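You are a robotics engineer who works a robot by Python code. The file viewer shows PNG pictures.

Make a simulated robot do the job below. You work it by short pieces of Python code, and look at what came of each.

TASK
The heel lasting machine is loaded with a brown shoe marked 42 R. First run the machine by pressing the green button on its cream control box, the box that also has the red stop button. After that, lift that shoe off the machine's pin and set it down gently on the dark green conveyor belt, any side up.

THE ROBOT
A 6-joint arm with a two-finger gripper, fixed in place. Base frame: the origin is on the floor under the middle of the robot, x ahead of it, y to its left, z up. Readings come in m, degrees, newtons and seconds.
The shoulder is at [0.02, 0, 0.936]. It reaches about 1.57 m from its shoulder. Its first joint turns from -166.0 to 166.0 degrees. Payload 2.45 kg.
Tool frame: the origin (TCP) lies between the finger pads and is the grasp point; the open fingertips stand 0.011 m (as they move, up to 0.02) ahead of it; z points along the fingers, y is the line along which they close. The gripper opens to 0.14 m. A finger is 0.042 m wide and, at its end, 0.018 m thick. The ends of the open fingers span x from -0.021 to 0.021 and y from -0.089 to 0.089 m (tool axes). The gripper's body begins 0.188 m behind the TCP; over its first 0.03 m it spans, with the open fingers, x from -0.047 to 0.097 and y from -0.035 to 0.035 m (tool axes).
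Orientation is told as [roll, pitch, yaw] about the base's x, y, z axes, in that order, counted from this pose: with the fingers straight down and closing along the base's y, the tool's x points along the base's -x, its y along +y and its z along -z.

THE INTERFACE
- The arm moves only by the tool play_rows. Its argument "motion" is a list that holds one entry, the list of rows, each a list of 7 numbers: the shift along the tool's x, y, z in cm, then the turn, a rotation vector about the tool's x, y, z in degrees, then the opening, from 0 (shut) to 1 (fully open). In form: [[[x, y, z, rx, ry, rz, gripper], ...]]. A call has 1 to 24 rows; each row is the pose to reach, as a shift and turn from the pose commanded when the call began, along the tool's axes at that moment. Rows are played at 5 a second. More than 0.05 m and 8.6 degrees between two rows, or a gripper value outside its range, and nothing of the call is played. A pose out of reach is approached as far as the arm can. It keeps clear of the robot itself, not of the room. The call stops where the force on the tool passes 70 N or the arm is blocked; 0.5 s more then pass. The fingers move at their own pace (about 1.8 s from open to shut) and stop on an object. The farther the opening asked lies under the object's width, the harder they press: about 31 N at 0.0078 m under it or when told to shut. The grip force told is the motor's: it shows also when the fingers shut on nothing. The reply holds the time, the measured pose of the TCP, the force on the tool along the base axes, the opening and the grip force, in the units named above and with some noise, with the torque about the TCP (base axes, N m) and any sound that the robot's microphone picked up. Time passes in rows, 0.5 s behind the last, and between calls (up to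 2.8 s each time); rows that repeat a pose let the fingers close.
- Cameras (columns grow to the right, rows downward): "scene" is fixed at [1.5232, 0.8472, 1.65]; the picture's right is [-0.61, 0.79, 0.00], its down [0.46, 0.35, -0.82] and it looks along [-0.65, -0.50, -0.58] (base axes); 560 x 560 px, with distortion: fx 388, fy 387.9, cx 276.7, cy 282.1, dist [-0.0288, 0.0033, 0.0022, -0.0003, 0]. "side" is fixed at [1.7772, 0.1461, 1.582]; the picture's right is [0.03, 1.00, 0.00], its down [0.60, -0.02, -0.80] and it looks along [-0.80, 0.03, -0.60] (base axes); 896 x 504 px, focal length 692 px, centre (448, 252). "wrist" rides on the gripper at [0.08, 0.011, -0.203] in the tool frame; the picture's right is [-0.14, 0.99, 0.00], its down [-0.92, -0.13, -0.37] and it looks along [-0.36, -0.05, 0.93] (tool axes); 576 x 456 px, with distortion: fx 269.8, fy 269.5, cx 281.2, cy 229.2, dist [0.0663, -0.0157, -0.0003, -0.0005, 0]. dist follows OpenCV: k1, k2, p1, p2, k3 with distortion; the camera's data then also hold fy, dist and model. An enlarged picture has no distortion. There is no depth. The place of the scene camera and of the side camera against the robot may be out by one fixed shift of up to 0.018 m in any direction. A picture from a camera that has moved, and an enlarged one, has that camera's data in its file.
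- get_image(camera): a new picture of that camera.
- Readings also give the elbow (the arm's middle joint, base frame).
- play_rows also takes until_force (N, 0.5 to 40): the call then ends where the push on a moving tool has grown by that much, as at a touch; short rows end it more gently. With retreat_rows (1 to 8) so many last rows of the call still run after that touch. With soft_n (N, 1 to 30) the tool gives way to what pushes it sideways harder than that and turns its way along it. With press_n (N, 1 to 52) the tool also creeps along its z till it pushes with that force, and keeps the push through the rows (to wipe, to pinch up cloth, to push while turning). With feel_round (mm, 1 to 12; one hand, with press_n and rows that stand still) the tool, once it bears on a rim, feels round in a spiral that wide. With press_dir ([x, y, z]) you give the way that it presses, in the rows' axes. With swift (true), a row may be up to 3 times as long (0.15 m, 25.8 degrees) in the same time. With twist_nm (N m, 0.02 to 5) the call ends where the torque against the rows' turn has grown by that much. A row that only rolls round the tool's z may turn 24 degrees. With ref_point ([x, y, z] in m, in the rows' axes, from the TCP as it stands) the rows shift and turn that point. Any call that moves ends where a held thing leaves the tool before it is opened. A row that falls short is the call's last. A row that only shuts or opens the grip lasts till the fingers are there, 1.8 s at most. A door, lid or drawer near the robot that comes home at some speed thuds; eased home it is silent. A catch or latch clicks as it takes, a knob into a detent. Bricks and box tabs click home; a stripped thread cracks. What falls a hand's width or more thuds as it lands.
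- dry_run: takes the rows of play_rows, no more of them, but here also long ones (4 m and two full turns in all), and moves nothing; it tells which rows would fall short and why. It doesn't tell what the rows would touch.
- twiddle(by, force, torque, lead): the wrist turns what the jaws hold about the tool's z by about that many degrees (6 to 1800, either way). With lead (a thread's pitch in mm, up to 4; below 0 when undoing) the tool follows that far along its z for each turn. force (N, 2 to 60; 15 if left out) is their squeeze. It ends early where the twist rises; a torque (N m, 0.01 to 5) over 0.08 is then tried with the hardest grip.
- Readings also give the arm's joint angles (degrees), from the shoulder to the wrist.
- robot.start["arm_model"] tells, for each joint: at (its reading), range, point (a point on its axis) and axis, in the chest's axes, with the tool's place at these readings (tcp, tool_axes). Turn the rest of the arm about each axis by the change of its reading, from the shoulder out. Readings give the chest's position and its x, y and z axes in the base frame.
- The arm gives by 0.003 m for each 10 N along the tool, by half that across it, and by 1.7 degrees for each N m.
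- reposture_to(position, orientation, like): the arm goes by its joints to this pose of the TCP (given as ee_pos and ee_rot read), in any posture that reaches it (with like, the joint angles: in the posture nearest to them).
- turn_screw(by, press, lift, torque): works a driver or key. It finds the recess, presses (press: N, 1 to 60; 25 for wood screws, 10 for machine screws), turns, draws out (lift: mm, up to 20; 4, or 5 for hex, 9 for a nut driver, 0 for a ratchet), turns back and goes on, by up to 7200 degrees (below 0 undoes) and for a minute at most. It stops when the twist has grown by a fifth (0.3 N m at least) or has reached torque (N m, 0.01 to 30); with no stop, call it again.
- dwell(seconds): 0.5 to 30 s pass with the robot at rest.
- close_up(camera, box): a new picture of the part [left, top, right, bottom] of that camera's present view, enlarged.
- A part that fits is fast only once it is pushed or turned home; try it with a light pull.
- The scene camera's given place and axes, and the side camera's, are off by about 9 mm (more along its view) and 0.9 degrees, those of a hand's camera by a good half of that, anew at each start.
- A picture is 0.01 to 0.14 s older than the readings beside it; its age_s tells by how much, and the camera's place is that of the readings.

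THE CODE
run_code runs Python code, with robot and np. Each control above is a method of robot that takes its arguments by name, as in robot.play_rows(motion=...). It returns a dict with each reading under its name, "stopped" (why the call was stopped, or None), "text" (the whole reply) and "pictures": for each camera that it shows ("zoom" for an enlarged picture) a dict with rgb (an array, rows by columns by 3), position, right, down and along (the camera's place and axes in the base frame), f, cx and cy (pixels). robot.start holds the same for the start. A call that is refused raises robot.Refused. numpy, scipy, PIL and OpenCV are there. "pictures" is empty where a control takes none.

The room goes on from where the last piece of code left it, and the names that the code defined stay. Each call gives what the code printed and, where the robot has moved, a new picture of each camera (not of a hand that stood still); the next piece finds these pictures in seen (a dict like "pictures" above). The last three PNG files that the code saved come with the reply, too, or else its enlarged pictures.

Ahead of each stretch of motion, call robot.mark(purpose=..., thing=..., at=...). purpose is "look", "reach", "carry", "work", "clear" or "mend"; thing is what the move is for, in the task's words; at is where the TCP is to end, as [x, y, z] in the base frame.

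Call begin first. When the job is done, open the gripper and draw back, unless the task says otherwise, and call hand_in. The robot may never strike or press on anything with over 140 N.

Request:
begin()

```text
The code runs in /workdir/runs/start0.
time_s: 0.0
ee_pos: [0.7554, 0.1189, 1.1389]
ee_rot: [0.0, -0.2, 0.0]
contact_force: [-0.8, -0.1, -0.1]
moment: [0.0, 0.06, 0.03]
width: 0.1401
finger_force: 0.0
joint angles: [-9.2, 13.6, 0.0, 96.8, 0.0, 69.6, 9.1]
elbow: [0.2291, 0.0355, 1.604]
chest position: [0.0008, -0.0002, 0.9364]
chest axes: [[1.0, -0.0004, -0.0001], [0.0004, 1.0, 0.0], [0.0001, 0.0, 1.0]]
at 0 s; pictures: scene, wrist, side
```

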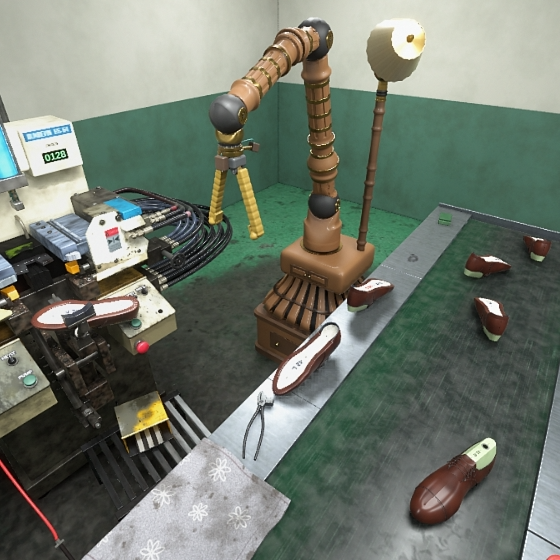

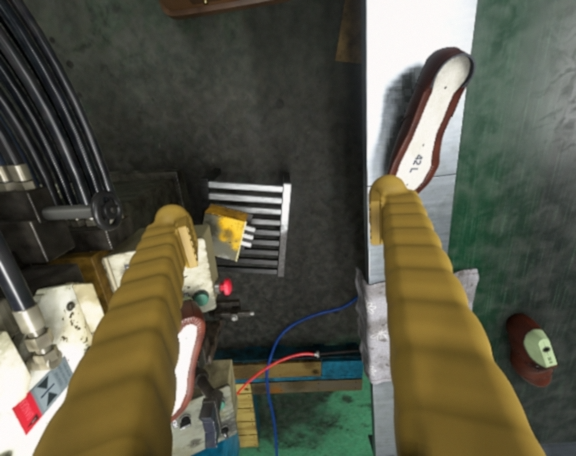

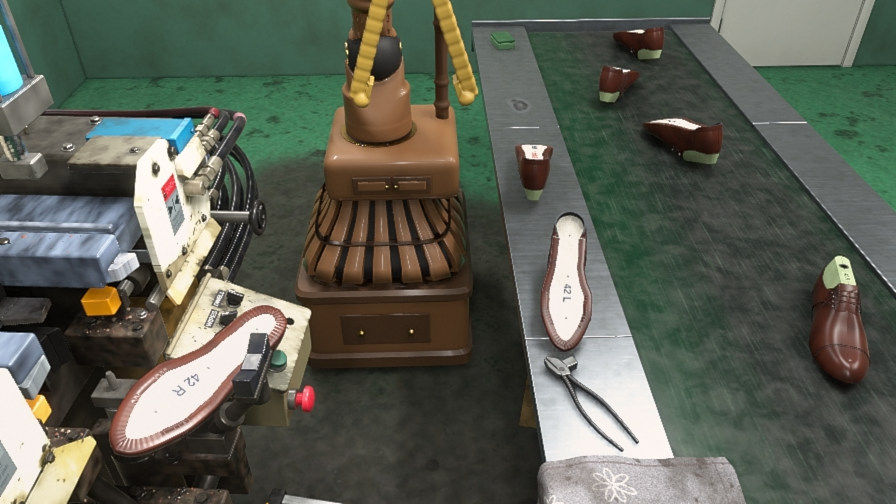

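```python
from PIL import Image
print(robot.start.keys())
print(robot.start['text'])
print(robot.start['arm_model'])
for k,v in robot.start['pictures'].items():
    print(k,{a:b for a,b in v.items() if a!='rgb'})
r=robot.close_up(camera='scene',box=[0,250,200,450]); Z1=r['pictures']['zoom']; print(r['text'])
r=robot.close_up(camera='side',box=[80,260,340,504]); Z2=r['pictures']['zoom']
r=robot.close_up(camera='wrist',box=[100,200,300,456]); Z3=r['pictures']['zoom']
for z in (Z1,Z2,Z3): print({a:b for a,b in z.items() if a!='rgb'}, z['rgb'].shape)
```

```text
dict_keys(['stopped', 'text', 'time_s', 'ee_pos', 'ee_rot', 'contact_force', 'moment', 'width', 'finger_force', 'joint angles', 'elbow', 'chest position', 'chest axes', 'pictures', 'arm_model'])
time_s: 0.0
ee_pos: [0.7554, 0.1189, 1.1389]
ee_rot: [0.0, -0.2, 0.0]
contact_force: [-0.8, -0.1, -0.1]
moment: [0.0, 0.06, 0.03]
width: 0.1401
finger_force: 0.0
joint angles: [-9.2, 13.6, 0.0, 96.8, 0.0, 69.6, 9.1]
elbow: [0.2291, 0.0355, 1.604]
chest position: [0.0008, -0.0002, 0.9364]
chest axes: [[1.0, -0.0004, -0.0001], [0.0004, 1.0, 0.0], [0.0001, 0.0, 1.0]]
{'at': [-9.18, 13.59, 0.0, 96.76, 0.02, 69.58, 9.11], 'range': [[-164.0, 164.0], [-84.0, 118.0], [0.0, 0.0], [2.0, 147.0], [-164.0, 164.0], [-115.0, 115.0], [-172.0, 172.0]], 'point': [[0.0199, 0.0, -0.2169], [0.0199, 0.0, 0.0003], [0.0686, 0.0078, 0.2044], [0.2284, 0.0336, 0.6694], [0.4078, 0.0626, 0.6533], [0.754, 0.1185, 0.5233], [0.7541, 0.1186, 0.4533]], 'axis': [[0.0001, 0.0, -1.0], [-0.1595, 0.9872, 0.0], [0.0, 0.0, 0.0], [-0.1595, 0.9872, 0.0], [0.9257, 0.1495, -0.3476], [-0.1593, 0.9872, 0.0004], [0.0014, 0.0006, -1.0]], 'slides': [False, False, False, False, False, False, False], 'tcp': [0.7544, 0.1187, 0.2033], 'tool_axes': [[-1.0, -0.0009, -0.0014], [-0.0009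, 1.0, 0.0006], [0.0014, 0.0006, -1.0]]}
scene {'position': array([1.5232, 0.8472, 1.65  ]), 'right': array([-0.6095,  0.7928,  0.    ]), 'down': array([ 0.4578,  0.352 , -0.8164]), 'along': array([-0.6472, -0.4976, -0.5775]), 'f': 388.0, 'cx': 276.7, 'cy': 282.1, 'fy': 387.9, 'dist': array([-0.0288,  0.0033,  0.0022, -0.0003,  0.    ]), 'model': 'radial', 'age_s': 0.035}
wrist {'position': array([0.6738, 0.1293, 1.3433]), 'right': array([0.1379, 0.9905, 0.0021]), 'down': array([ 0.9202, -0.1288,  0.3698]), 'along': array([ 0.3665, -0.0491, -0.9291]), 'f': 269.8, 'cx': 281.2, 'cy': 229.2, 'fy': 269.5, 'dist': array([ 0.0663, -0.0157, -0.0003, -0.0005,  0.    ]), 'model': 'radial', 'age_s': 0.04}
side {'position': array([1.7772, 0.1461, 1.582 ]), 'right': array([0.0319, 0.9995, 0.    ]), 'down': array([ 0.6024, -0.0192, -0.7979]), 'along': array([-0.7975,  0.0255, -0.6027]), 'f': 692.4, 'cx': 448.0, 'cy': 252.0, 'age_s': 0.03}
2.74 times; it has an f, cx and cy of its own
{'position': array([1.5232, 0.8472, 1.65  ]), 'right': array([-0.6095,  0.7928,  0.    ]), 'down': array([ 0.4578,  0.352 , -0.8164]), 'along': array([-0.6472, -0.4976, -0.5775]), 'f': 1062.2, 'cx': 770.1, 'cy': 92.2, 'age_s': 0.035} (560, 560, 3)
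{'position': array([1.7772, 0.1461, 1.582 ]), 'right': array([0.0319, 0.9995, 0.    ]), 'down': array([ 0.6024, -0.0192, -0.7979]), 'along': array([-0.7975,  0.0255, -0.6027]), 'f': 1430.1, 'cx': 925.4, 'cy': -16.5, 'age_s': 0.03} (504, 896, 3)
{'position': array([0.6738, 0.1293, 1.3433]), 'right': array([0.1379, 0.9905, 0.0021]), 'down': array([ 0.9202, -0.1288,  0.3698]), 'along': array([ 0.3665, -0.0491, -0.9291]), 'f': 493.8, 'cx': 432.1, 'cy': 53.3, 'age_s': 0.04} (454, 576, 3)
at 0 s; pictures: 002_zoom.png, 003_zoom.png, 004_zoom.png
```

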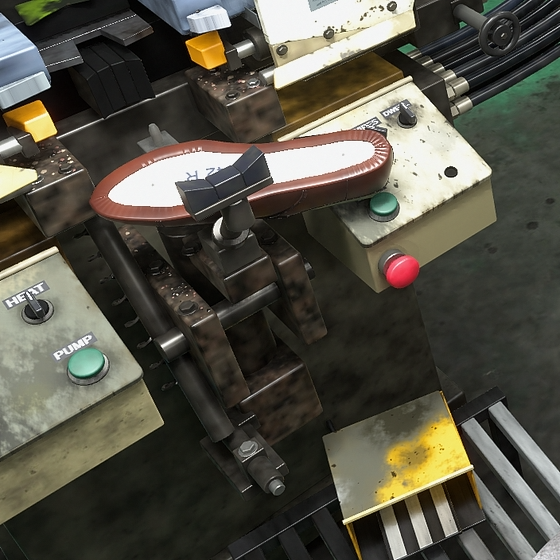

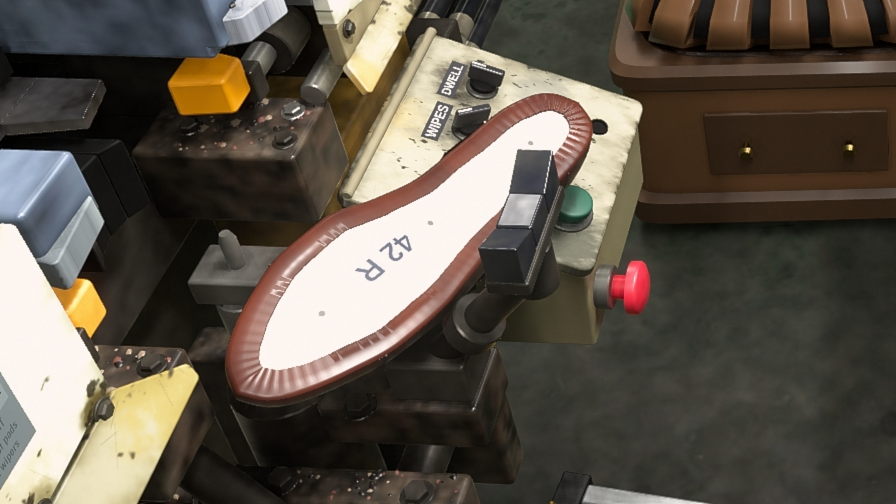

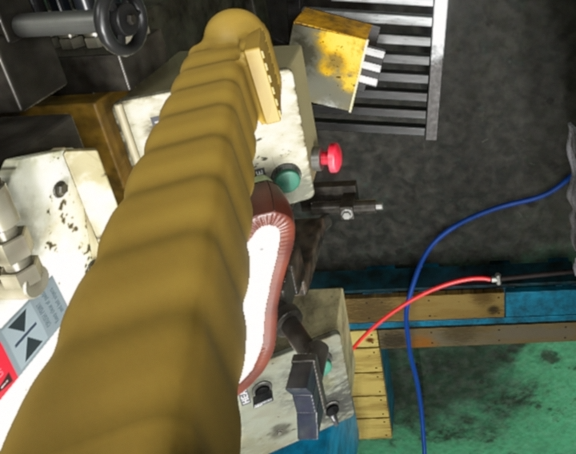

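```python
def cu(cam,box):
    r=robot.close_up(camera=cam,box=box); z=r['pictures']['zoom']; print(cam,box,z['rgb'].shape,z['f'],z['cx'],z['cy']); return z
Za=cu('scene',[95,270,190,365])
Zb=cu('side',[200,295,350,420])
Zc=cu('wrist',[170,260,266,336])
```

```text
scene [95, 270, 190, 365] (560, 560, 3) 2264.3 1066.6 73.2
side [200, 295, 350, 420] (504, 896, 3) 2791.6 1145.5 -173.4
wrist [170, 260, 266, 336] (454, 576, 3) 1625.7 664.2 -183.8
at 0 s; pictures: 005_zoom.png, 006_zoom.png, 007_zoom.png
```

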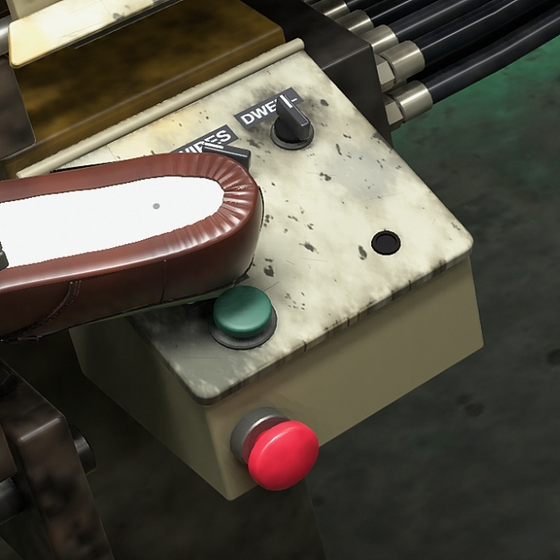

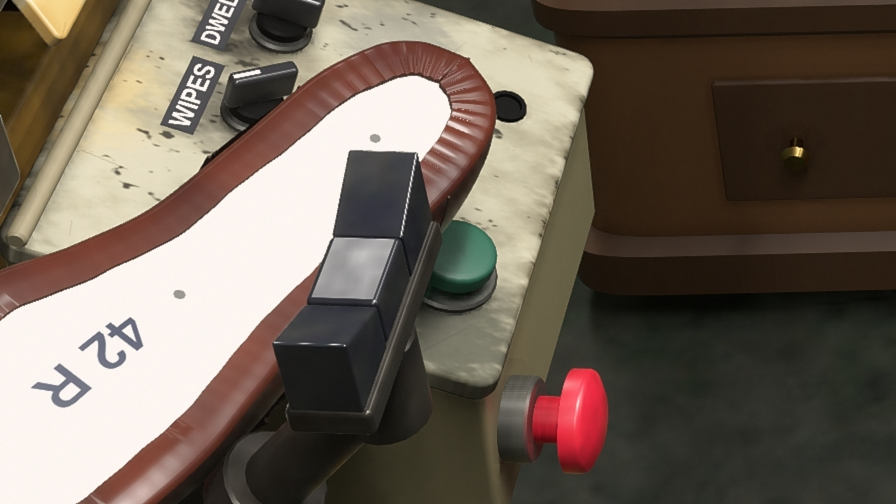

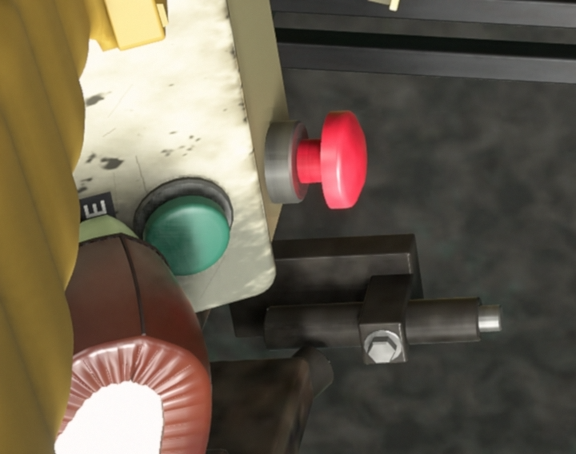

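```python
Zd=cu('scene',[25,270,145,390])
Ze=cu('side',[0,0,448,252])
Zf=cu('scene',[0,90,220,310])
```

```text
scene [25, 270, 145, 390] (560, 560, 3) 1770.0 1162.3 60.4
side [0, 0, 448, 252] (504, 896, 3) 1384.7 896.0 504.0
scene [0, 90, 220, 310] (560, 560, 3) 960.0 700.1 489.4
at 0 s; pictures: 008_zoom.png, 009_zoom.png, 010_zoom.png
```

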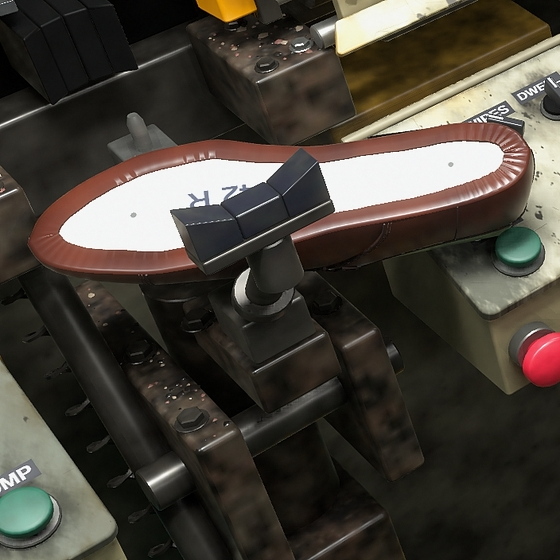

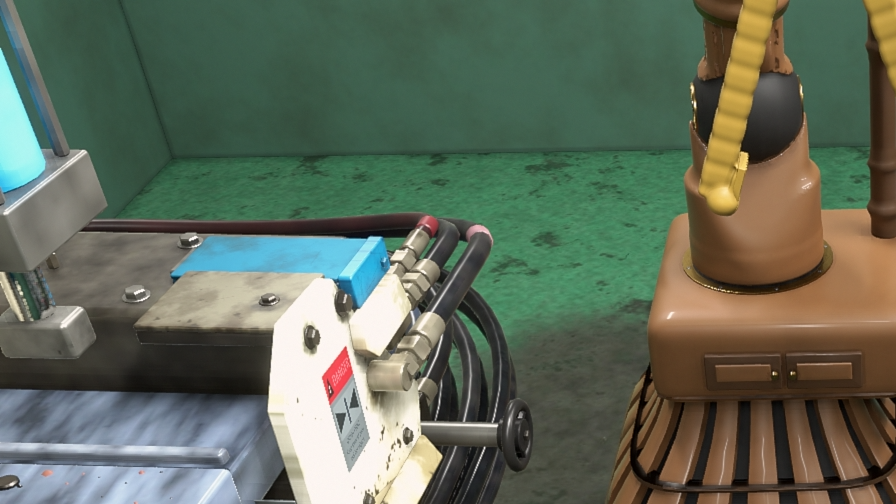

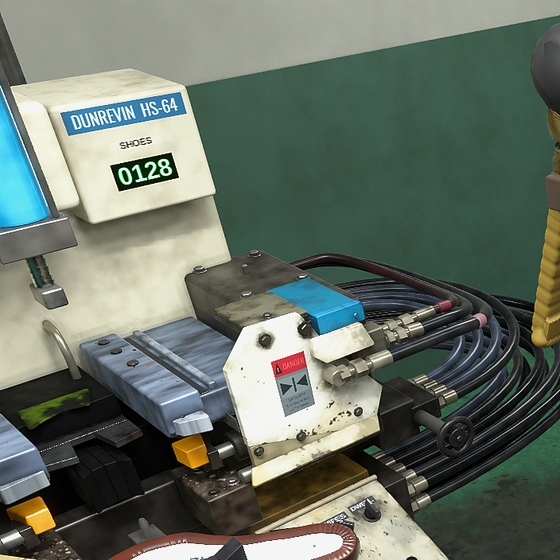

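```python
import cv2
from scipy.spatial.transform import Rotation as Rot
np.set_printoptions(precision=4,suppress=True)
def ray(c,u,v):
    if 'dist' in c and c.get('dist') is not None:
        K=np.array([[c['f'],0,c['cx']],[0,c.get('fy',c['f']),c['cy']],[0,0,1]])
        x,y=cv2.undistortPoints(np.array([[[u,v]]],float),K,np.array(c['dist'],float))[0,0]
    else:
        x=(u-c['cx'])/c['f'];y=(v-c['cy'])/c['f']
    d=np.array(c['along'])+x*np.array(c['right'])+y*np.array(c['down'])
    return np.array(c['position']),d/np.linalg.norm(d)
def tri(*obs):
    A=np.zeros((3,3));b=np.zeros(3);rs=[ray(*o) for o in obs]
    for p,d in rs:
        M=np.eye(3)-np.outer(d,d);A+=M;b+=M@p
    X=np.linalg.solve(A,b)
    return X,np.array([np.linalg.norm(np.cross(X-p,d)) for p,d in rs])
def proj(c,X):
    X=np.atleast_2d(X)-np.array(c['position'])
    P=np.stack([X@c['right'],X@c['down'],X@c['along']],1)
    K=np.array([[c['f'],0,c['cx']],[0,c.get('fy',c['f']),c['cy']],[0,0,1]])
    d=np.array(c['dist'],float) if 'dist' in c else np.zeros(5)
    return cv2.projectPoints(P,np.zeros(3),np.zeros(3),K,d)[0][:,0]
def onz(c,u,v,z):
    p,d=ray(c,u,v);return p+d*(z-p[2])/d[2]
print('green',tri((Za,242,310),(Zb,461,254),(Zc,187,236)))
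print('green sc/side',tri((Za,242,310),(Zb,461,254)))
print('green sc/wr',tri((Za,242,310),(Zc,187,236)))
print('green side/wr',tri((Zb,461,254),(Zc,187,236)))
print('red',tri((Za,287,457),(Zb,592,421),(Zc,352,160)))
print('hole',tri((Za,386,243),(Zb,510,105)))
print('corner near',tri((Za,205,400),(Zb,493,392),(Zc,272,285)))
print('corner far',tri((Za,473,245),(Zb,592,62)))
print('dwell',tri((Za,292,130),(Zb,281,30)))
print('heel nail',tri((Za,156,206),(Zb,375,138)))
print('toe nail',tri((Zd,133,215),(Z2,322,313)))
print('toe tip',tri((Zd,30,243),(Z2,236,398)))
print('heel seam top',tri((Za,255,185),(Zb,468,60),(Zc,142,338)))
print('pin',tri((Zd,134,116),(Z2,226,233)))
print('V corner a',tri((Zd,171,211),(Zb,275,343)))
print('V corner b',tri((Zd,318,163),(Zb,418,153)))
print('V corner c',tri((Zd,300,148),(Zb,349,151)))
print('V corner d',tri((Zd,188,227),(Zb,348,345)))
```

```text
green (array([ 1.0344, -0.0982,  0.8161]), array([0.0126, 0.013 , 0.0094]))
green sc/side (array([ 1.0538, -0.0788,  0.8377]), array([0.0067, 0.0067]))
green sc/wr (array([ 1.04  , -0.113 ,  0.8011]), array([0.0002, 0.0002]))
green side/wr (array([ 1.0253, -0.0956,  0.8212]), array([0.0079, 0.0079]))
red (array([ 1.0551, -0.0529,  0.7442]), array([0.012 , 0.0115, 0.0073]))
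hole (array([ 0.9611, -0.0764,  0.8255]), array([0.0068, 0.0068]))
corner near (array([ 1.0793, -0.0814,  0.7902]), array([0.0109, 0.0115, 0.0085]))
corner far (array([ 0.9215, -0.0507,  0.8115]), array([0.0072, 0.0072]))
dwell (array([ 0.9541, -0.1611,  0.8624]), array([0.0057, 0.0057]))
heel nail (array([ 1.0772, -0.0924,  0.9182]), array([0.0067, 0.0067]))
toe nail (array([ 1.2407, -0.1741,  0.9431]), array([0.0077, 0.0077]))
toe tip (array([ 1.2905, -0.2071,  0.9357]), array([0.0068, 0.0068]))
heel seam top (array([ 1.0161, -0.0862,  0.8984]), array([0.0112, 0.0122, 0.0093]))
pin (array([ 1.2013, -0.2341,  0.9684]), array([0.0074, 0.0074]))
V corner a (array([ 1.25  , -0.073 ,  1.0037]), array([0.0072, 0.0072]))
V corner b (array([ 1.1749, -0.0474,  1.0031]), array([0.0068, 0.0068]))
V corner c (array([ 1.1741, -0.0677,  1.0039]), array([0.0067, 0.0067]))
V corner d (array([ 1.2508, -0.0531,  1.0029]), array([0.0073, 0.0073]))
at 0 s; pictures: none, as the robot has not moved
```

```python
Zg=cu('scene',[180,130,300,250])
Zh=cu('side',[330,0,510,120])
Zi=cu('wrist',[120,150,440,300])
```

```text
scene [180, 130, 300, 250] (560, 560, 3) 1789.6 450.6 708.2
side [330, 0, 510, 120] (504, 896, 3) 2907.9 565.6 1058.4
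wrist [120, 150, 440, 300] (454, 576, 3) 495.6 289.7 234.7
at 0 s; pictures: 011_zoom.png, 012_zoom.png, 013_zoom.png
```

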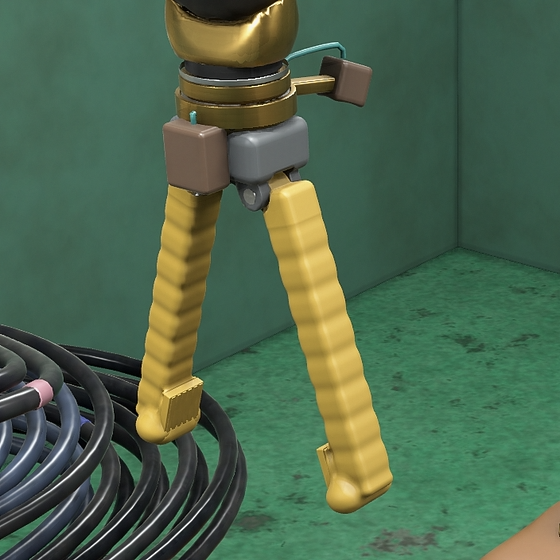

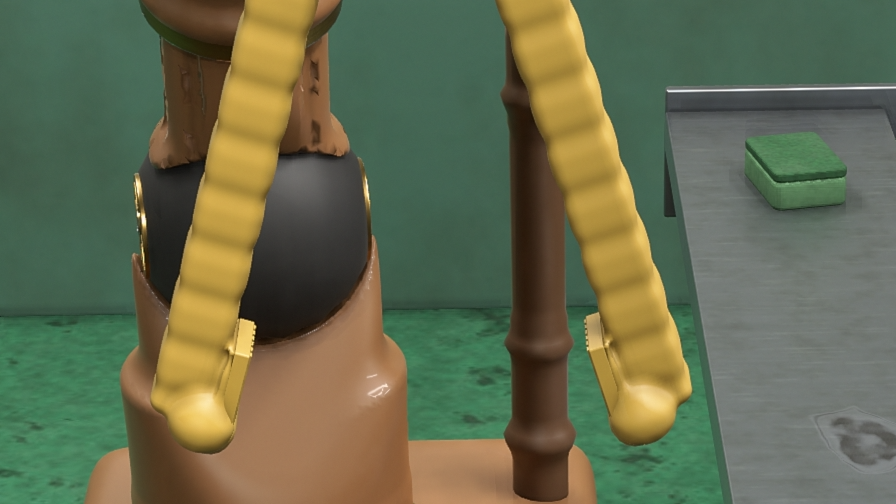

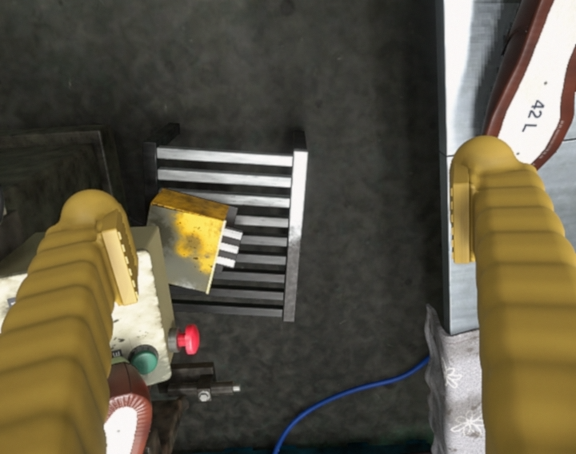

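```python
Zj=cu('scene',[200,300,380,480])
Zk=cu('side',[470,200,700,480])
Zl=cu('wrist',[340,30,500,290])
```

```text
scene [200, 300, 380, 480] (560, 560, 3) 1199.1 238.2 -55.5
side [470, 200, 700, 480] (504, 896, 3) 1246.3 201.4 93.6
wrist [340, 30, 500, 290] (454, 576, 3) 483.4 69.3 346.0
at 0 s; pictures: 014_zoom.png, 015_zoom.png, 016_zoom.png
```

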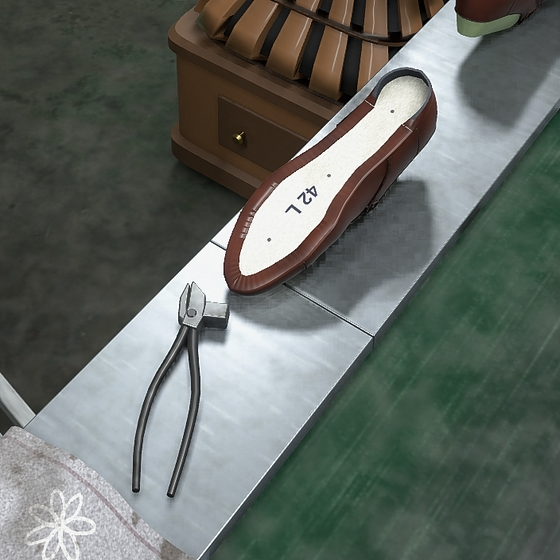

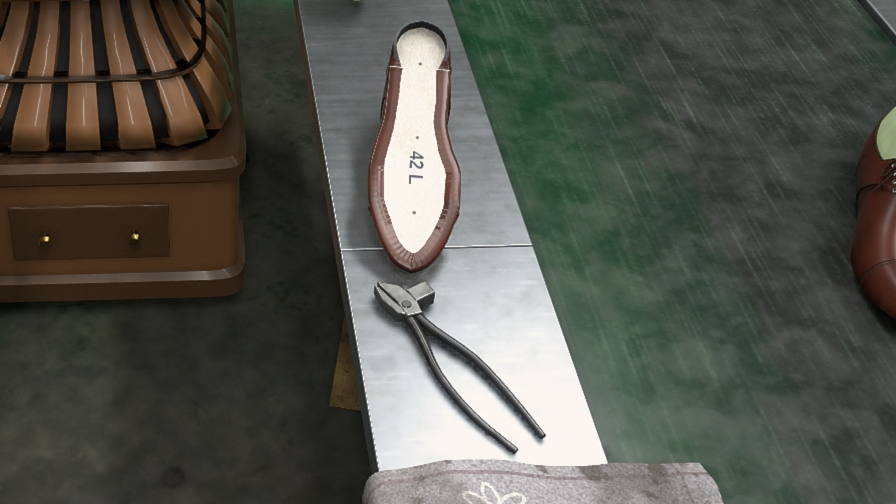

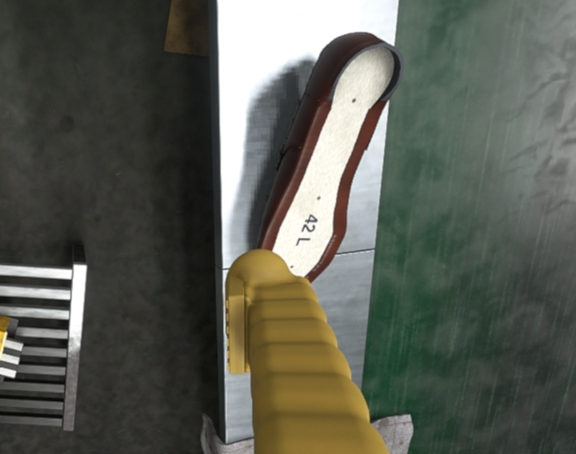

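```python
Zm=cu('side',[60,340,210,490])
Zn=cu('scene',[20,270,114,364])
Zo=cu('wrist',[130,290,290,456])
```

```text
side [60, 340, 210, 490] (504, 896, 3) 2326.3 1499.7 -295.7
scene [20, 270, 114, 364] (560, 560, 3) 2254.5 1509.6 77.0
wrist [130, 290, 290, 456] (454, 576, 3) 768.4 486.1 -169.9
at 0 s; pictures: 017_zoom.png, 018_zoom.png, 019_zoom.png
```

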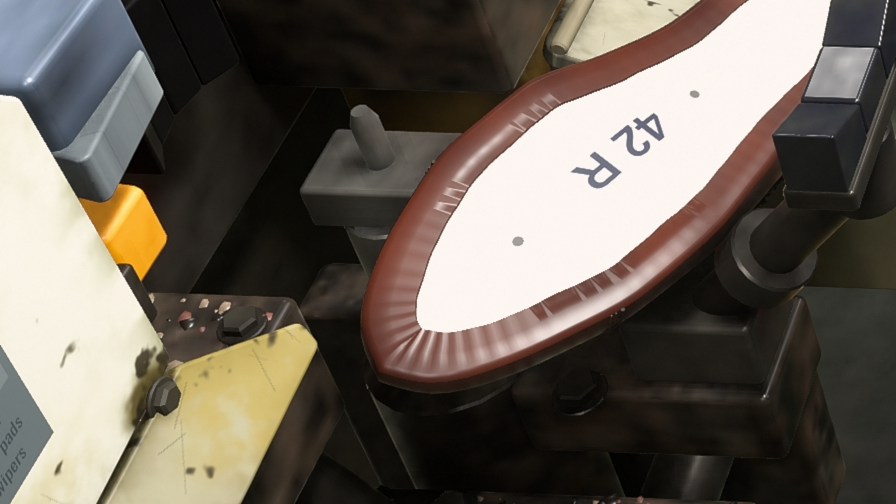

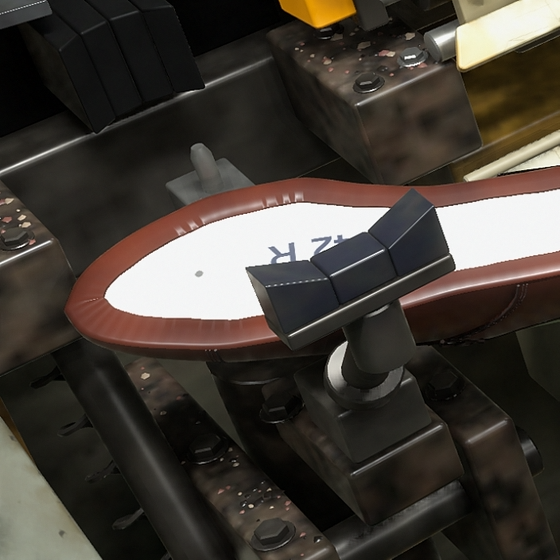

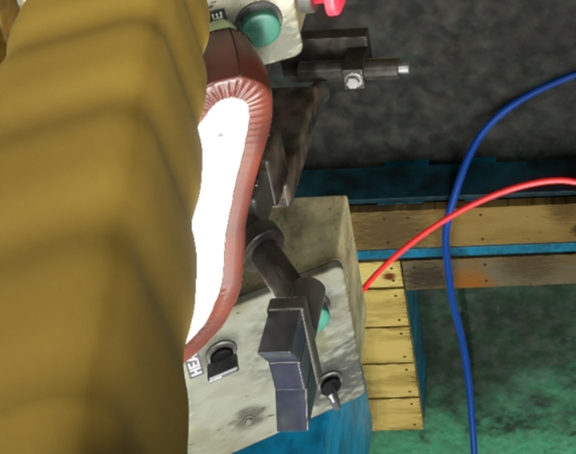

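```python
Zp=cu('side',[0,180,320,504])
Zq=cu('scene',[0,200,130,330])
Zr=cu('scene',[0,320,160,480])
```

```text
side [0, 180, 320, 504] (504, 896, 3) 1077.0 696.9 112.0
scene [0, 200, 130, 330] (560, 560, 3) 1622.9 1175.6 354.8
scene [0, 320, 160, 480] (560, 560, 3) 1318.5 957.4 -126.0
at 0 s; pictures: 020_zoom.png, 021_zoom.png, 022_zoom.png
```

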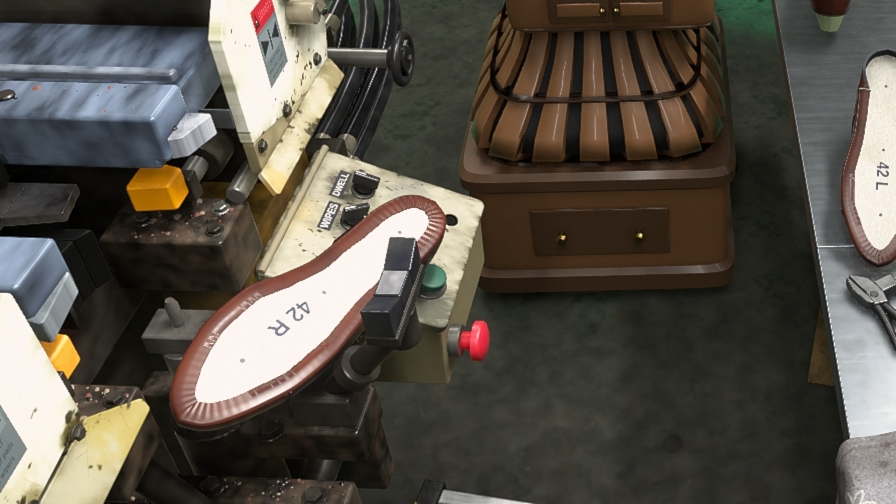

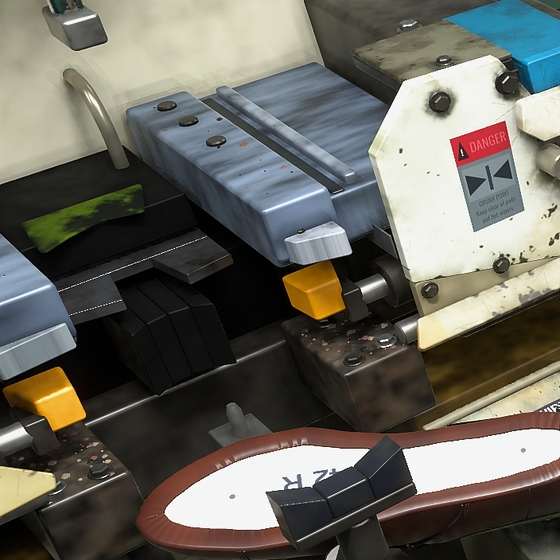

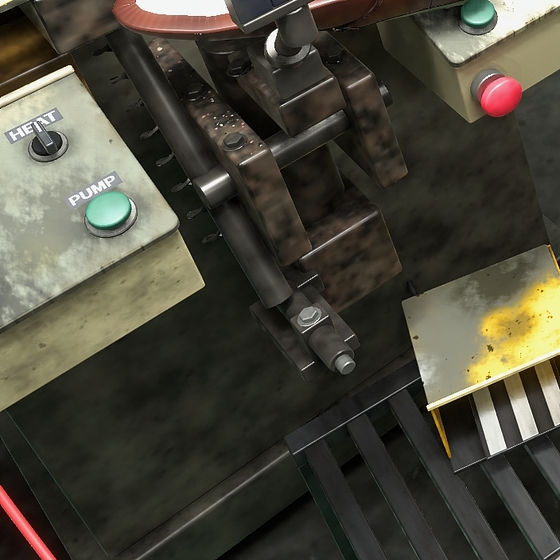

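```python
Zs=cu('side',[770,245,896,395])
Zt=cu('scene',[400,425,510,535])
Zu=cu('wrist',[480,305,576,395])
```

```text
side [770, 245, 896, 395] (504, 896, 3) 2326.3 -609.3 23.5
scene [400, 425, 510, 535] (560, 560, 3) 1908.1 -609.9 -705.0
wrist [480, 305, 576, 395] (454, 576, 3) 1409.8 -901.9 -376.9
at 0 s; pictures: 023_zoom.png, 024_zoom.png, 025_zoom.png
```

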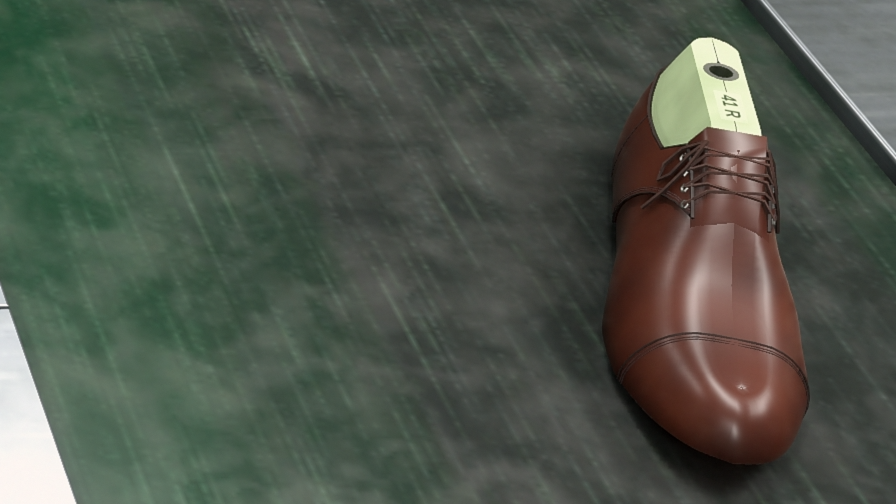

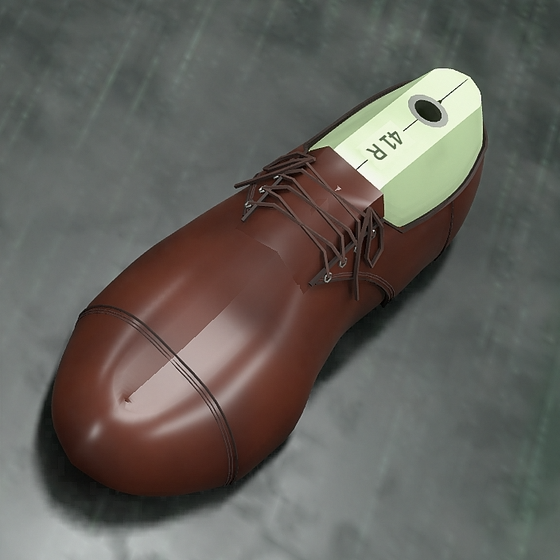

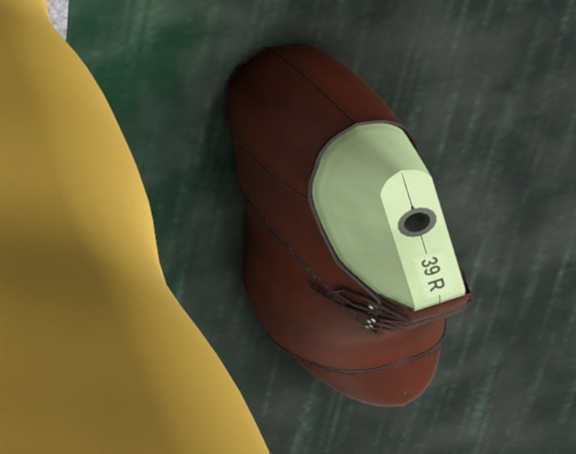

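```python
Zv=cu('side',[500,20,760,210])
Zw=cu('scene',[455,230,560,350])
Zx=cu('scene',[325,250,420,345])
```

```text
side [500, 20, 760, 210] (504, 896, 3) 1836.6 -34.8 615.4
scene [455, 230, 560, 350] (560, 560, 3) 1781.0 -793.0 245.5
scene [325, 250, 420, 345] (560, 560, 3) 2270.3 -282.8 190.2
at 0 s; pictures: 026_zoom.png, 027_zoom.png, 028_zoom.png
```

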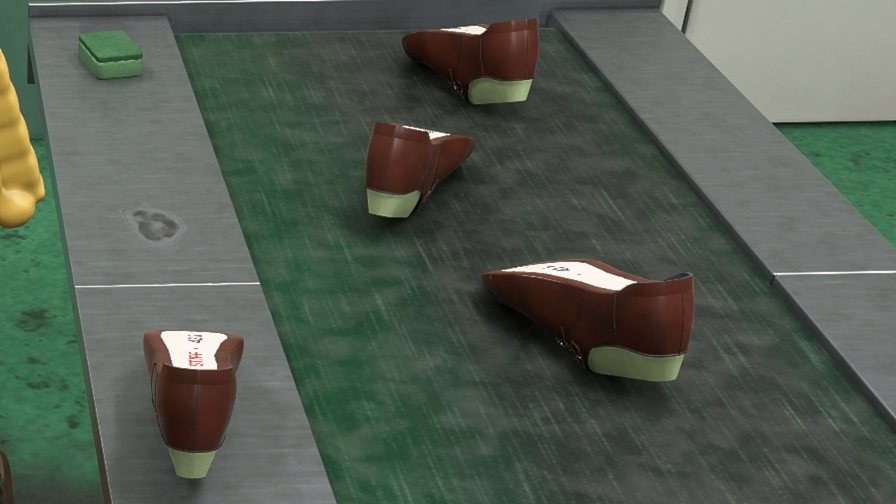

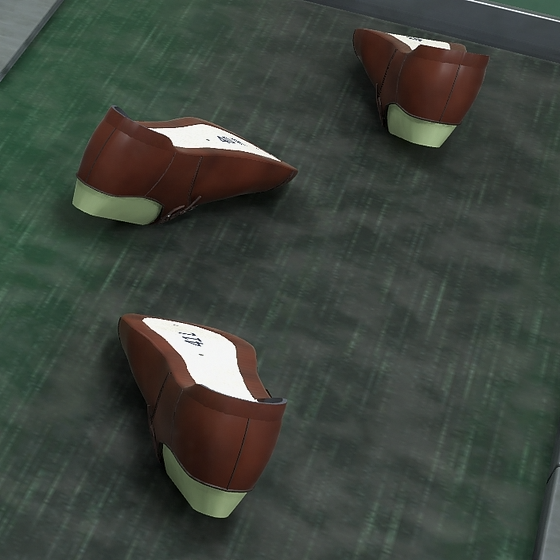

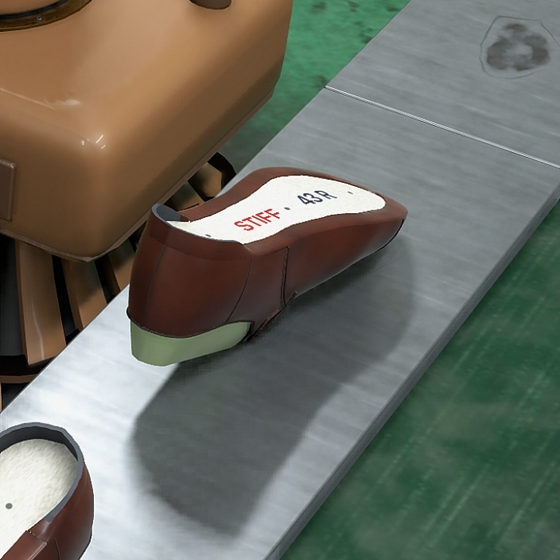

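```python
from scipy.optimize import least_squares
R0=np.diag([-1.,1.,-1.])
def Rtool(rpy): return Rot.from_euler('xyz',rpy,degrees=True).as_matrix()@R0
def camname(c):
    p=np.array(c['position'])
    if np.linalg.norm(p-[1.5232,0.8472,1.65])<1e-3: return 'scene'
    if np.linalg.norm(p-[1.7772,0.1461,1.582])<1e-3: return 'side'
    return 'wrist'
CAL={'scene':np.zeros(6),'side':np.zeros(6),'wrist':np.zeros(6)}
def fix(c,cal=None):
    cal=CAL if cal is None else cal
    q=cal[camname(c)]
    A=np.stack([c['right'],c['down'],c['along']],1)
    U,S,Vt=np.linalg.svd(A);A=U@Vt
    B=A@Rot.from_rotvec(q[3:]).as_matrix()
    d={k:v for k,v in c.items() if k!='rgb'}
    d.update(position=np.array(c['position'])+A@q[:3],right=B[:,0],down=B[:,1],along=B[:,2])
    return d
def T(*obs): return tri(*[(fix(c),u,v) for c,u,v in obs])
def P(c,X): return proj(fix(c),np.array(X,float))
OBS={
'green':[(Za,242,310),(Zb,461,254),(Zc,187,236)],
'Lheel':[(Zj,392,111),(Zk,420,64),(Zl,353,100)],
'Lmid':[(Zj,329,176),(Zk,417,137),(Zl,318,198)],
'Ltoe':[(Zj,269,239),(Zk,414,212),(Zl,292,267)],
'seamL':[(Zj,210,242),(Zk,341,249),(Zl,222,268)],
'seamR':[(Zj,374,337),(Zk,532,245),(Zl,375,250)],
'pl1':[(Zj,136,490),(Zk,515,450)],
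'pl2':[(Zj,170,495),(Zk,543,435)],
'plp':[(Zj,192,313),(Zk,406,303)],
'hole41':[(Zt,428,110),(Zs,721,72)],
'crease41':[(Zt,128,400),(Zs,741,386)],
'Rheel':[(Za,156,206),(Zb,375,138),(Zo,220,134)],
'Rtoe':[(Zn,199,273),(Zm,518,241)],
'Va':[(Zd,171,211),(Zb,275,343)],
'Vb':[(Zd,318,163),(Zb,418,153)],
'Vc':[(Zd,300,148),(Zb,349,151)],
'Vd':[(Zd,188,227),(Zb,348,345)],
'knob':[(Zj,238,139),(Zk,45,240)],
'seam2':[(Zx,326,87),(Zv,76,287)],
'bolt':[(Zr,310,314),(Zc,382,349)],
'rod':[(Zr,345,364),(Zc,499,318)],
'blank':[(Za,386,243),(Zb,510,105)],
'ballR':[(Zg,152,427),(Zh,200,420)],
'ballL':[(Zg,343,494),(Zh,643,413)],
'seamtop':[(Za,255,185),(Zb,468,60),(Zc,142,338)],
}
def norm_obs(c,u,v):
    if 'dist' in c:
        K=np.array([[c['f'],0,c['cx']],[0,c.get('fy',c['f']),c['cy']],[0,0,1]])
        return cv2.undistortPoints(np.array([[[u,v]]],float),K,np.array(c['dist'],float))[0,0]
    return np.array([(u-c['cx'])/c['f'],(v-c['cy'])/c['f']])
def BA(OBS,extra=None,verbose=True):
    names=list(OBS); X0=np.array([T(*OBS[n])[0] for n in names])
    cams=['scene','side','wrist']
    flat=[]
    for i,n in enumerate(names):
        for c,u,v in OBS[n]:
            A=np.stack([c['right'],c['down'],c['along']],1);U,S,Vt=np.linalg.svd(A)
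            flat.append((i,cams.index(camname(c)),U@Vt,np.array(c['position']),norm_obs(c,u,v),max(1.2/c['f'],0.0005 if camname(c)!='wrist' else 0.0012),n))
    Afix=[np.stack([robot.start['pictures'][k][a] for a in('right','down','along')],1) for k in cams[:2]]
    def res(x):
        q=x[:18].reshape(3,6);sh=x[18:21];X=x[21:].reshape(-1,3)
        Rs=[Rot.from_rotvec(a[3:]).as_matrix() for a in q]
        r=[]
        for i,k,A,p,m,s,n in flat:
            Y=Rs[k].T@(A.T@(X[i]-p)-q[k,:3]); r+=list((Y[:2]/Y[2]-m)/s)
        for k in (0,1):
            r+=list((q[k,:3]-Afix[k].T@sh)/[0.005,0.005,0.009])+list(q[k,3:]/np.radians(0.55))
        r+=list(q[2,:3]/[0.003,0.003,0.005])+list(q[2,3:]/np.radians(0.33))+list(sh/0.008)
        if extra: r+=list(extra(dict(zip(names,X))))
        return np.array(r)
    x0=np.concatenate([np.concatenate([CAL[k] for k in cams]),np.zeros(3),X0.ravel()])
    s=least_squares(res,x0,loss='soft_l1',f_scale=2.0,x_scale=0.01)
    for k,a in zip(cams,s.x[:18].reshape(3,6)): CAL[k]=a.copy()
    X=dict(zip(names,s.x[21:].reshape(-1,3)))
    if verbose:
        for k in cams: print(k,CAL[k][:3]*1000,np.degrees(CAL[k][3:]))
        print('shift',s.x[18:21]*1000)
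        r=res(s.x)
        for i,n in enumerate(names):
            print(n,X[n],[round(float(np.hypot(*r[2*j:2*j+2])),1) for j,f in enumerate(flat) if f[0]==i])
    return X
p0=np.array(robot.start['ee_pos']);Rt0=Rtool(robot.start['ee_rot'])
def extra(X):
    a=Rt0.T@(X['ballR']-p0);b=Rt0.T@(X['ballL']-p0)
    return [(X['seamL'][2]-X['seamR'][2])/0.001,(X['seamL'][2]-X['seam2'][2])/0.002,(a[1]+b[1])/0.002,(a[0]-b[0])/0.002,(a[2]-b[2])/0.002,(a[0]+0.012)/0.004,(a[2]-0.0)/0.004,(X['Va'][2]-X['Vc'][2])/0.001]
X=BA(OBS,extra)
print(Rt0.T@(X['ballR']-p0),Rt0.T@(X['ballL']-p0))
```

```text
scene [  2.0278 -13.6016  -1.2175] [0.6073 0.6925 0.2392]
side [ -1.8702 -10.4254 -12.0999] [ 0.3118 -0.2291  0.0836]
wrist [0.6034 0.4012 6.3127] [-0.2731 -0.0757 -0.1439]
shift [-2.8121 -1.483  10.7025]
green [ 1.0207 -0.0966  0.8346] [0.8, 1.2, 0.8]
Lheel [0.6685 0.4148 0.8017] [0.3, 0.3, 0.1]
Lmid [0.7626 0.3988 0.7737] [0.3, 0.3, 0.2]
Ltoe [0.8464 0.3846 0.7448] [0.2, 0.3, 0.3]
seamL [0.8498 0.313  0.6974] [1.4, 0.6, 0.7]
seamR [0.8504 0.5121 0.6977] [0.3, 0.8, 1.0]
pl1 [1.1069 0.4334 0.701 ] [0.1, 0.2]
pl2 [1.0943 0.4605 0.704 ] [0.2, 0.2]
plp [0.9432 0.3636 0.7142] [0.2, 0.2]
hole41 [0.7549 0.9316 0.7781] [0.8, 0.9]
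crease41 [0.9555 0.8595 0.7308] [0.4, 0.4]
Rheel [ 1.0459 -0.1096  0.9181] [0.6, 0.4, 0.5]
Rtoe [ 1.2119 -0.1968  0.9398] [0.6, 0.5]
Va [ 1.2243 -0.0895  1.0049] [0.4, 0.1]
Vb [ 1.1474 -0.0627  1.0051] [0.6, 0.4]
Vc [ 1.1459 -0.0841  1.0052] [0.3, 0.3]
Vd [ 1.2255 -0.0687  1.0044] [0.6, 0.4]
knob [ 0.2851 -0.072   0.1871] [0.5, 0.5]
seam2 [-0.0111  0.313   0.6977] [0.3, 0.4]
bolt [ 1.2535 -0.1053  0.6206] [0.8, 0.7]
rod [ 1.259  -0.0447  0.6007] [1.4, 1.3]
blank [ 0.9253 -0.0937  0.823 ] [0.1, 0.1]
ballR [0.766  0.0363 1.1396] [1.9, 1.0]
ballL [0.7661 0.2014 1.1403] [0.5, 0.2]
seamtop [ 1.0017 -0.0847  0.9156] [1.4, 0.9, 0.1]
[-0.0106 -0.0826 -0.0007] [-0.0108  0.0825 -0.0014]
at 0 s; pictures: none, as the robot has not moved
```

```python
ZA=cu('side',[75,355,160,439])
ZB=cu('scene',[10,255,103,348])
im=Image.fromarray(ZB['rgb']).crop((180,170,380,370)).resize((800,800),Image.BICUBIC); im.save('pin_scene.png')
im=Image.fromarray(ZA['rgb']).crop((250,50,550,350)).resize((900,900),Image.BICUBIC); im.save('pin_side.png')
Image.fromarray(ZB['rgb']).save('zb.png')
```

```text
side [75, 355, 160, 439] (504, 896, 3) 4154.2 2431.0 -618.0
scene [10, 255, 103, 348] (560, 560, 3) 2272.3 1582.3 167.3
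at 0 s; pictures: pin_scene.png, pin_side.png, zb.png
```

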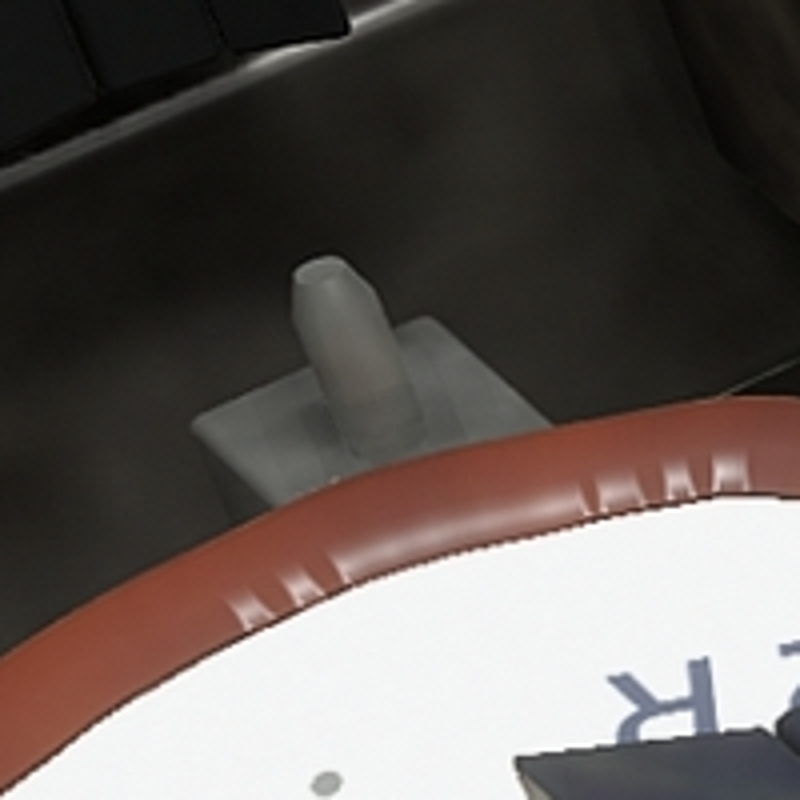

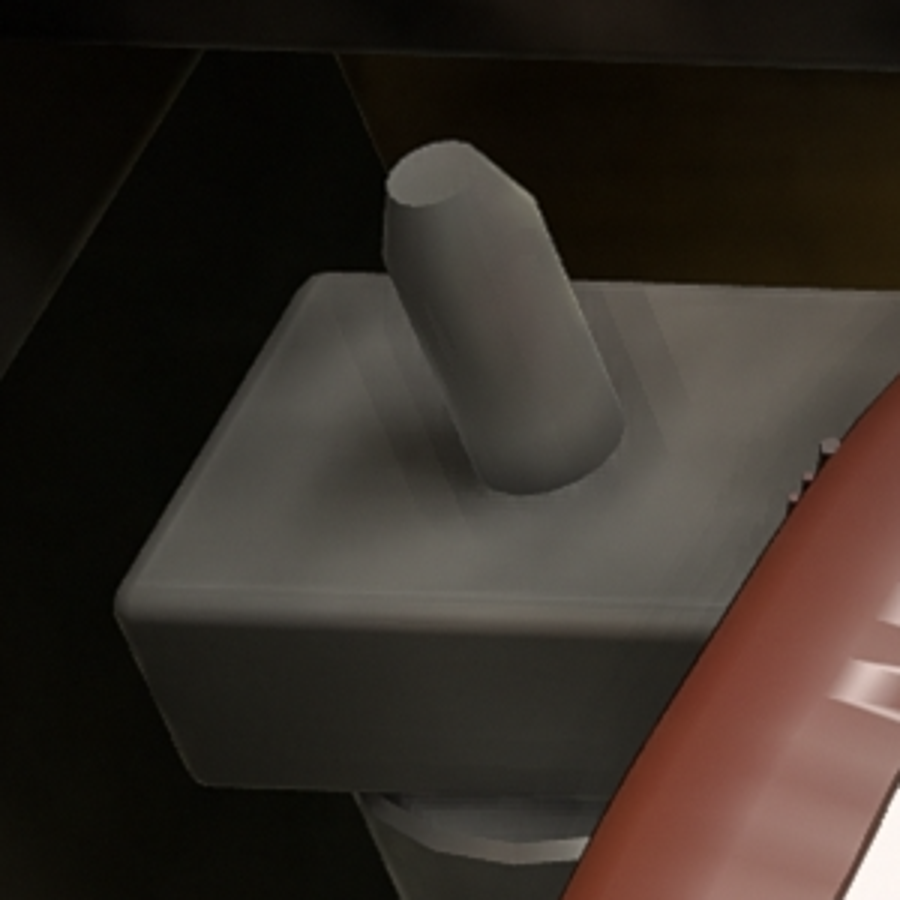

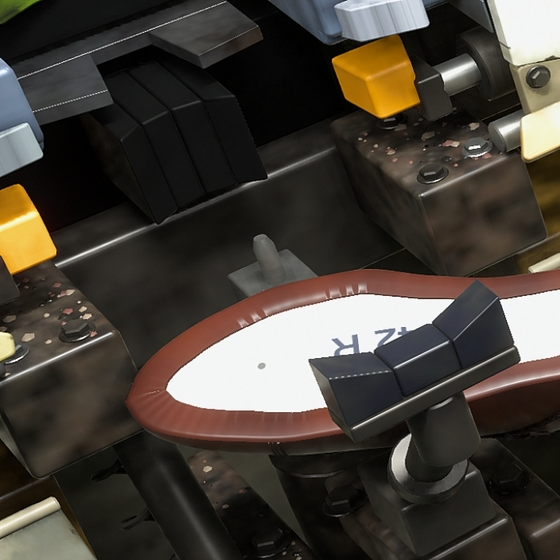

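```python
sB=lambda u,v:(ZB,180+(u+.5)/4-.5,170+(v+.5)/4-.5)
sA=lambda u,v:(ZA,250+(u+.5)/3-.5,50+(v+.5)/3-.5)
tip=T(sB(320,270),sA(433,173));print('pin tip',tip)
base=T(sB(383,438),sA(546,440));print('pin base',base)
print('blk c1',T(sB(192,423),sA(116,603)))
print('blk c2',T(sB(430,316),sA(315,272)))
d=(tip[0]-fix(ZA)['position'])@fix(ZA)['along'];print('pin dia',165/3/ZA['f']*d,'tip dia',92/3/ZA['f']*d)
c=fix(ZA)
for uv in [(116,603),(315,272),(899,291),(720,622)]:
    _,u,v=sA(*uv);print(onz(c,u,v,base[0][2]))
print('V mid',T((ZB,373,352),(Zb,309,302)),T((ZB,432,323),(Zb,335,238)),T((ZB,394,370),(Zb,377,304)),T((ZB,452,341),(Zb,401,238)))
print('orange far',T((ZB,332,60),(Z2,184,58)),T((ZB,367,78),(Z2,236,62)))
print('wiper tip',T((Zq,287,241),(Zp,185,116)))
print('hold down',T((Zq,80,35),(Ze,60,340)))
print('cream plate top',T((Zq,441,74),(Ze,275,322)))
print('handwheel',T((Zf,456,437),(Ze,520,436)))
print('toe tip',T((Zn,67,312),(Zm,381,378)))
print('white toe',T((Zn,103,299),(Zm,423,331)))
print('hole41 dia',(30/Zt['f'])*((X['hole41']-fix(Zt)['position'])@fix(Zt)['along']),(26/Zs['f'])*((X['hole41']-fix(Zs)['position'])@fix(Zs)['along']))
print('41 cone back',T((Zt,470,78),(Zs,711,39)),'front',T((Zt,358,169),(Zs,736,131)))
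print('Lnails',np.linalg.norm(X['Lheel']-X['Lmid']),np.linalg.norm(X['Ltoe']-X['Lmid']),np.linalg.norm(X['Ltoe']-X['Lheel']),np.linalg.norm(X['Rtoe']-X['Rheel']))
print('L toe tip',T((Zj,232,289),(Zk,412,270)),'L heel seam',T((Zj,417,72),(Zk,423,22),(Zl,390,45)))
```

```text
pin tip (array([ 1.1706, -0.2609,  0.9658]), array([0., 0.]))
pin base (array([ 1.1712, -0.2606,  0.9394]), array([0.0001, 0.0001]))
blk c1 (array([ 1.1837, -0.2861,  0.9377]), array([0.0001, 0.0001]))
blk c2 (array([ 1.1531, -0.2837,  0.9379]), array([0., 0.]))
pin dia 0.011357418107043472 tip dia 0.006332621005139391
[ 1.1851 -0.2851  0.9394]
[ 1.1545 -0.2827  0.9394]
[ 1.1577 -0.2406  0.9394]
[ 1.1882 -0.2427  0.9394]
V mid (array([ 1.1987, -0.0872,  0.9943]), array([0.0002, 0.0002])) (array([ 1.1709, -0.0855,  0.9936]), array([0.0004, 0.0004])) (array([ 1.2   , -0.067 ,  0.9943]), array([0.0001, 0.0001])) (array([ 1.1727, -0.065 ,  0.9944]), array([0.0001, 0.0001]))
orange far (array([ 1.0936, -0.2915,  1.031 ]), array([0.0067, 0.0067])) (array([ 1.0919, -0.2621,  1.028 ]), array([0.0047, 0.0047]))
wiper tip (array([ 1.1038, -0.2334,  1.0894]), array([0.0075, 0.0075]))
hold down (array([ 1.1736, -0.2512,  1.2548]), array([0.0007, 0.0007]))
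cream plate top (array([ 0.9606, -0.2453,  1.1487]), array([0.0022, 0.0022]))
handwheel (array([ 0.772 , -0.1552,  0.9265]), array([0.0002, 0.0002]))
toe tip (array([ 1.2635, -0.2303,  0.9316]), array([0.0009, 0.0009]))
white toe (array([ 1.2493, -0.2189,  0.9373]), array([0.0001, 0.0001]))
hole41 dia 0.015126227219546694 0.014851647339768586
41 cone back (array([0.7188, 0.945 , 0.7737]), array([0.0003, 0.0003])) front (array([0.811 , 0.9115, 0.7806]), array([0.0002, 0.0002]))
Lnails 0.09952140130783044 0.08975437025836819 0.1892301824047449 0.18876814782946832
L toe tip (array([0.8972, 0.3769, 0.7133]), array([0.0003, 0.0003])) L heel seam (array([0.6307, 0.4226, 0.834 ]), array([0.0024, 0.0022, 0.0042]))
at 0 s; pictures: none, as the robot has not moved
```

```python
ZC=cu('side',[0,0,200,200])
ZD=cu('scene',[0,80,140,220])
ZE=cu('side',[0,230,220,400])
```

```text
side [0, 0, 200, 200] (504, 896, 3) 1744.8 1129.0 635.0
scene [0, 80, 140, 220] (560, 560, 3) 1489.6 1087.1 798.8
side [0, 230, 220, 400] (504, 896, 3) 2052.7 1328.2 65.2
at 0 s; pictures: 031_zoom.png, 032_zoom.png, 033_zoom.png
```

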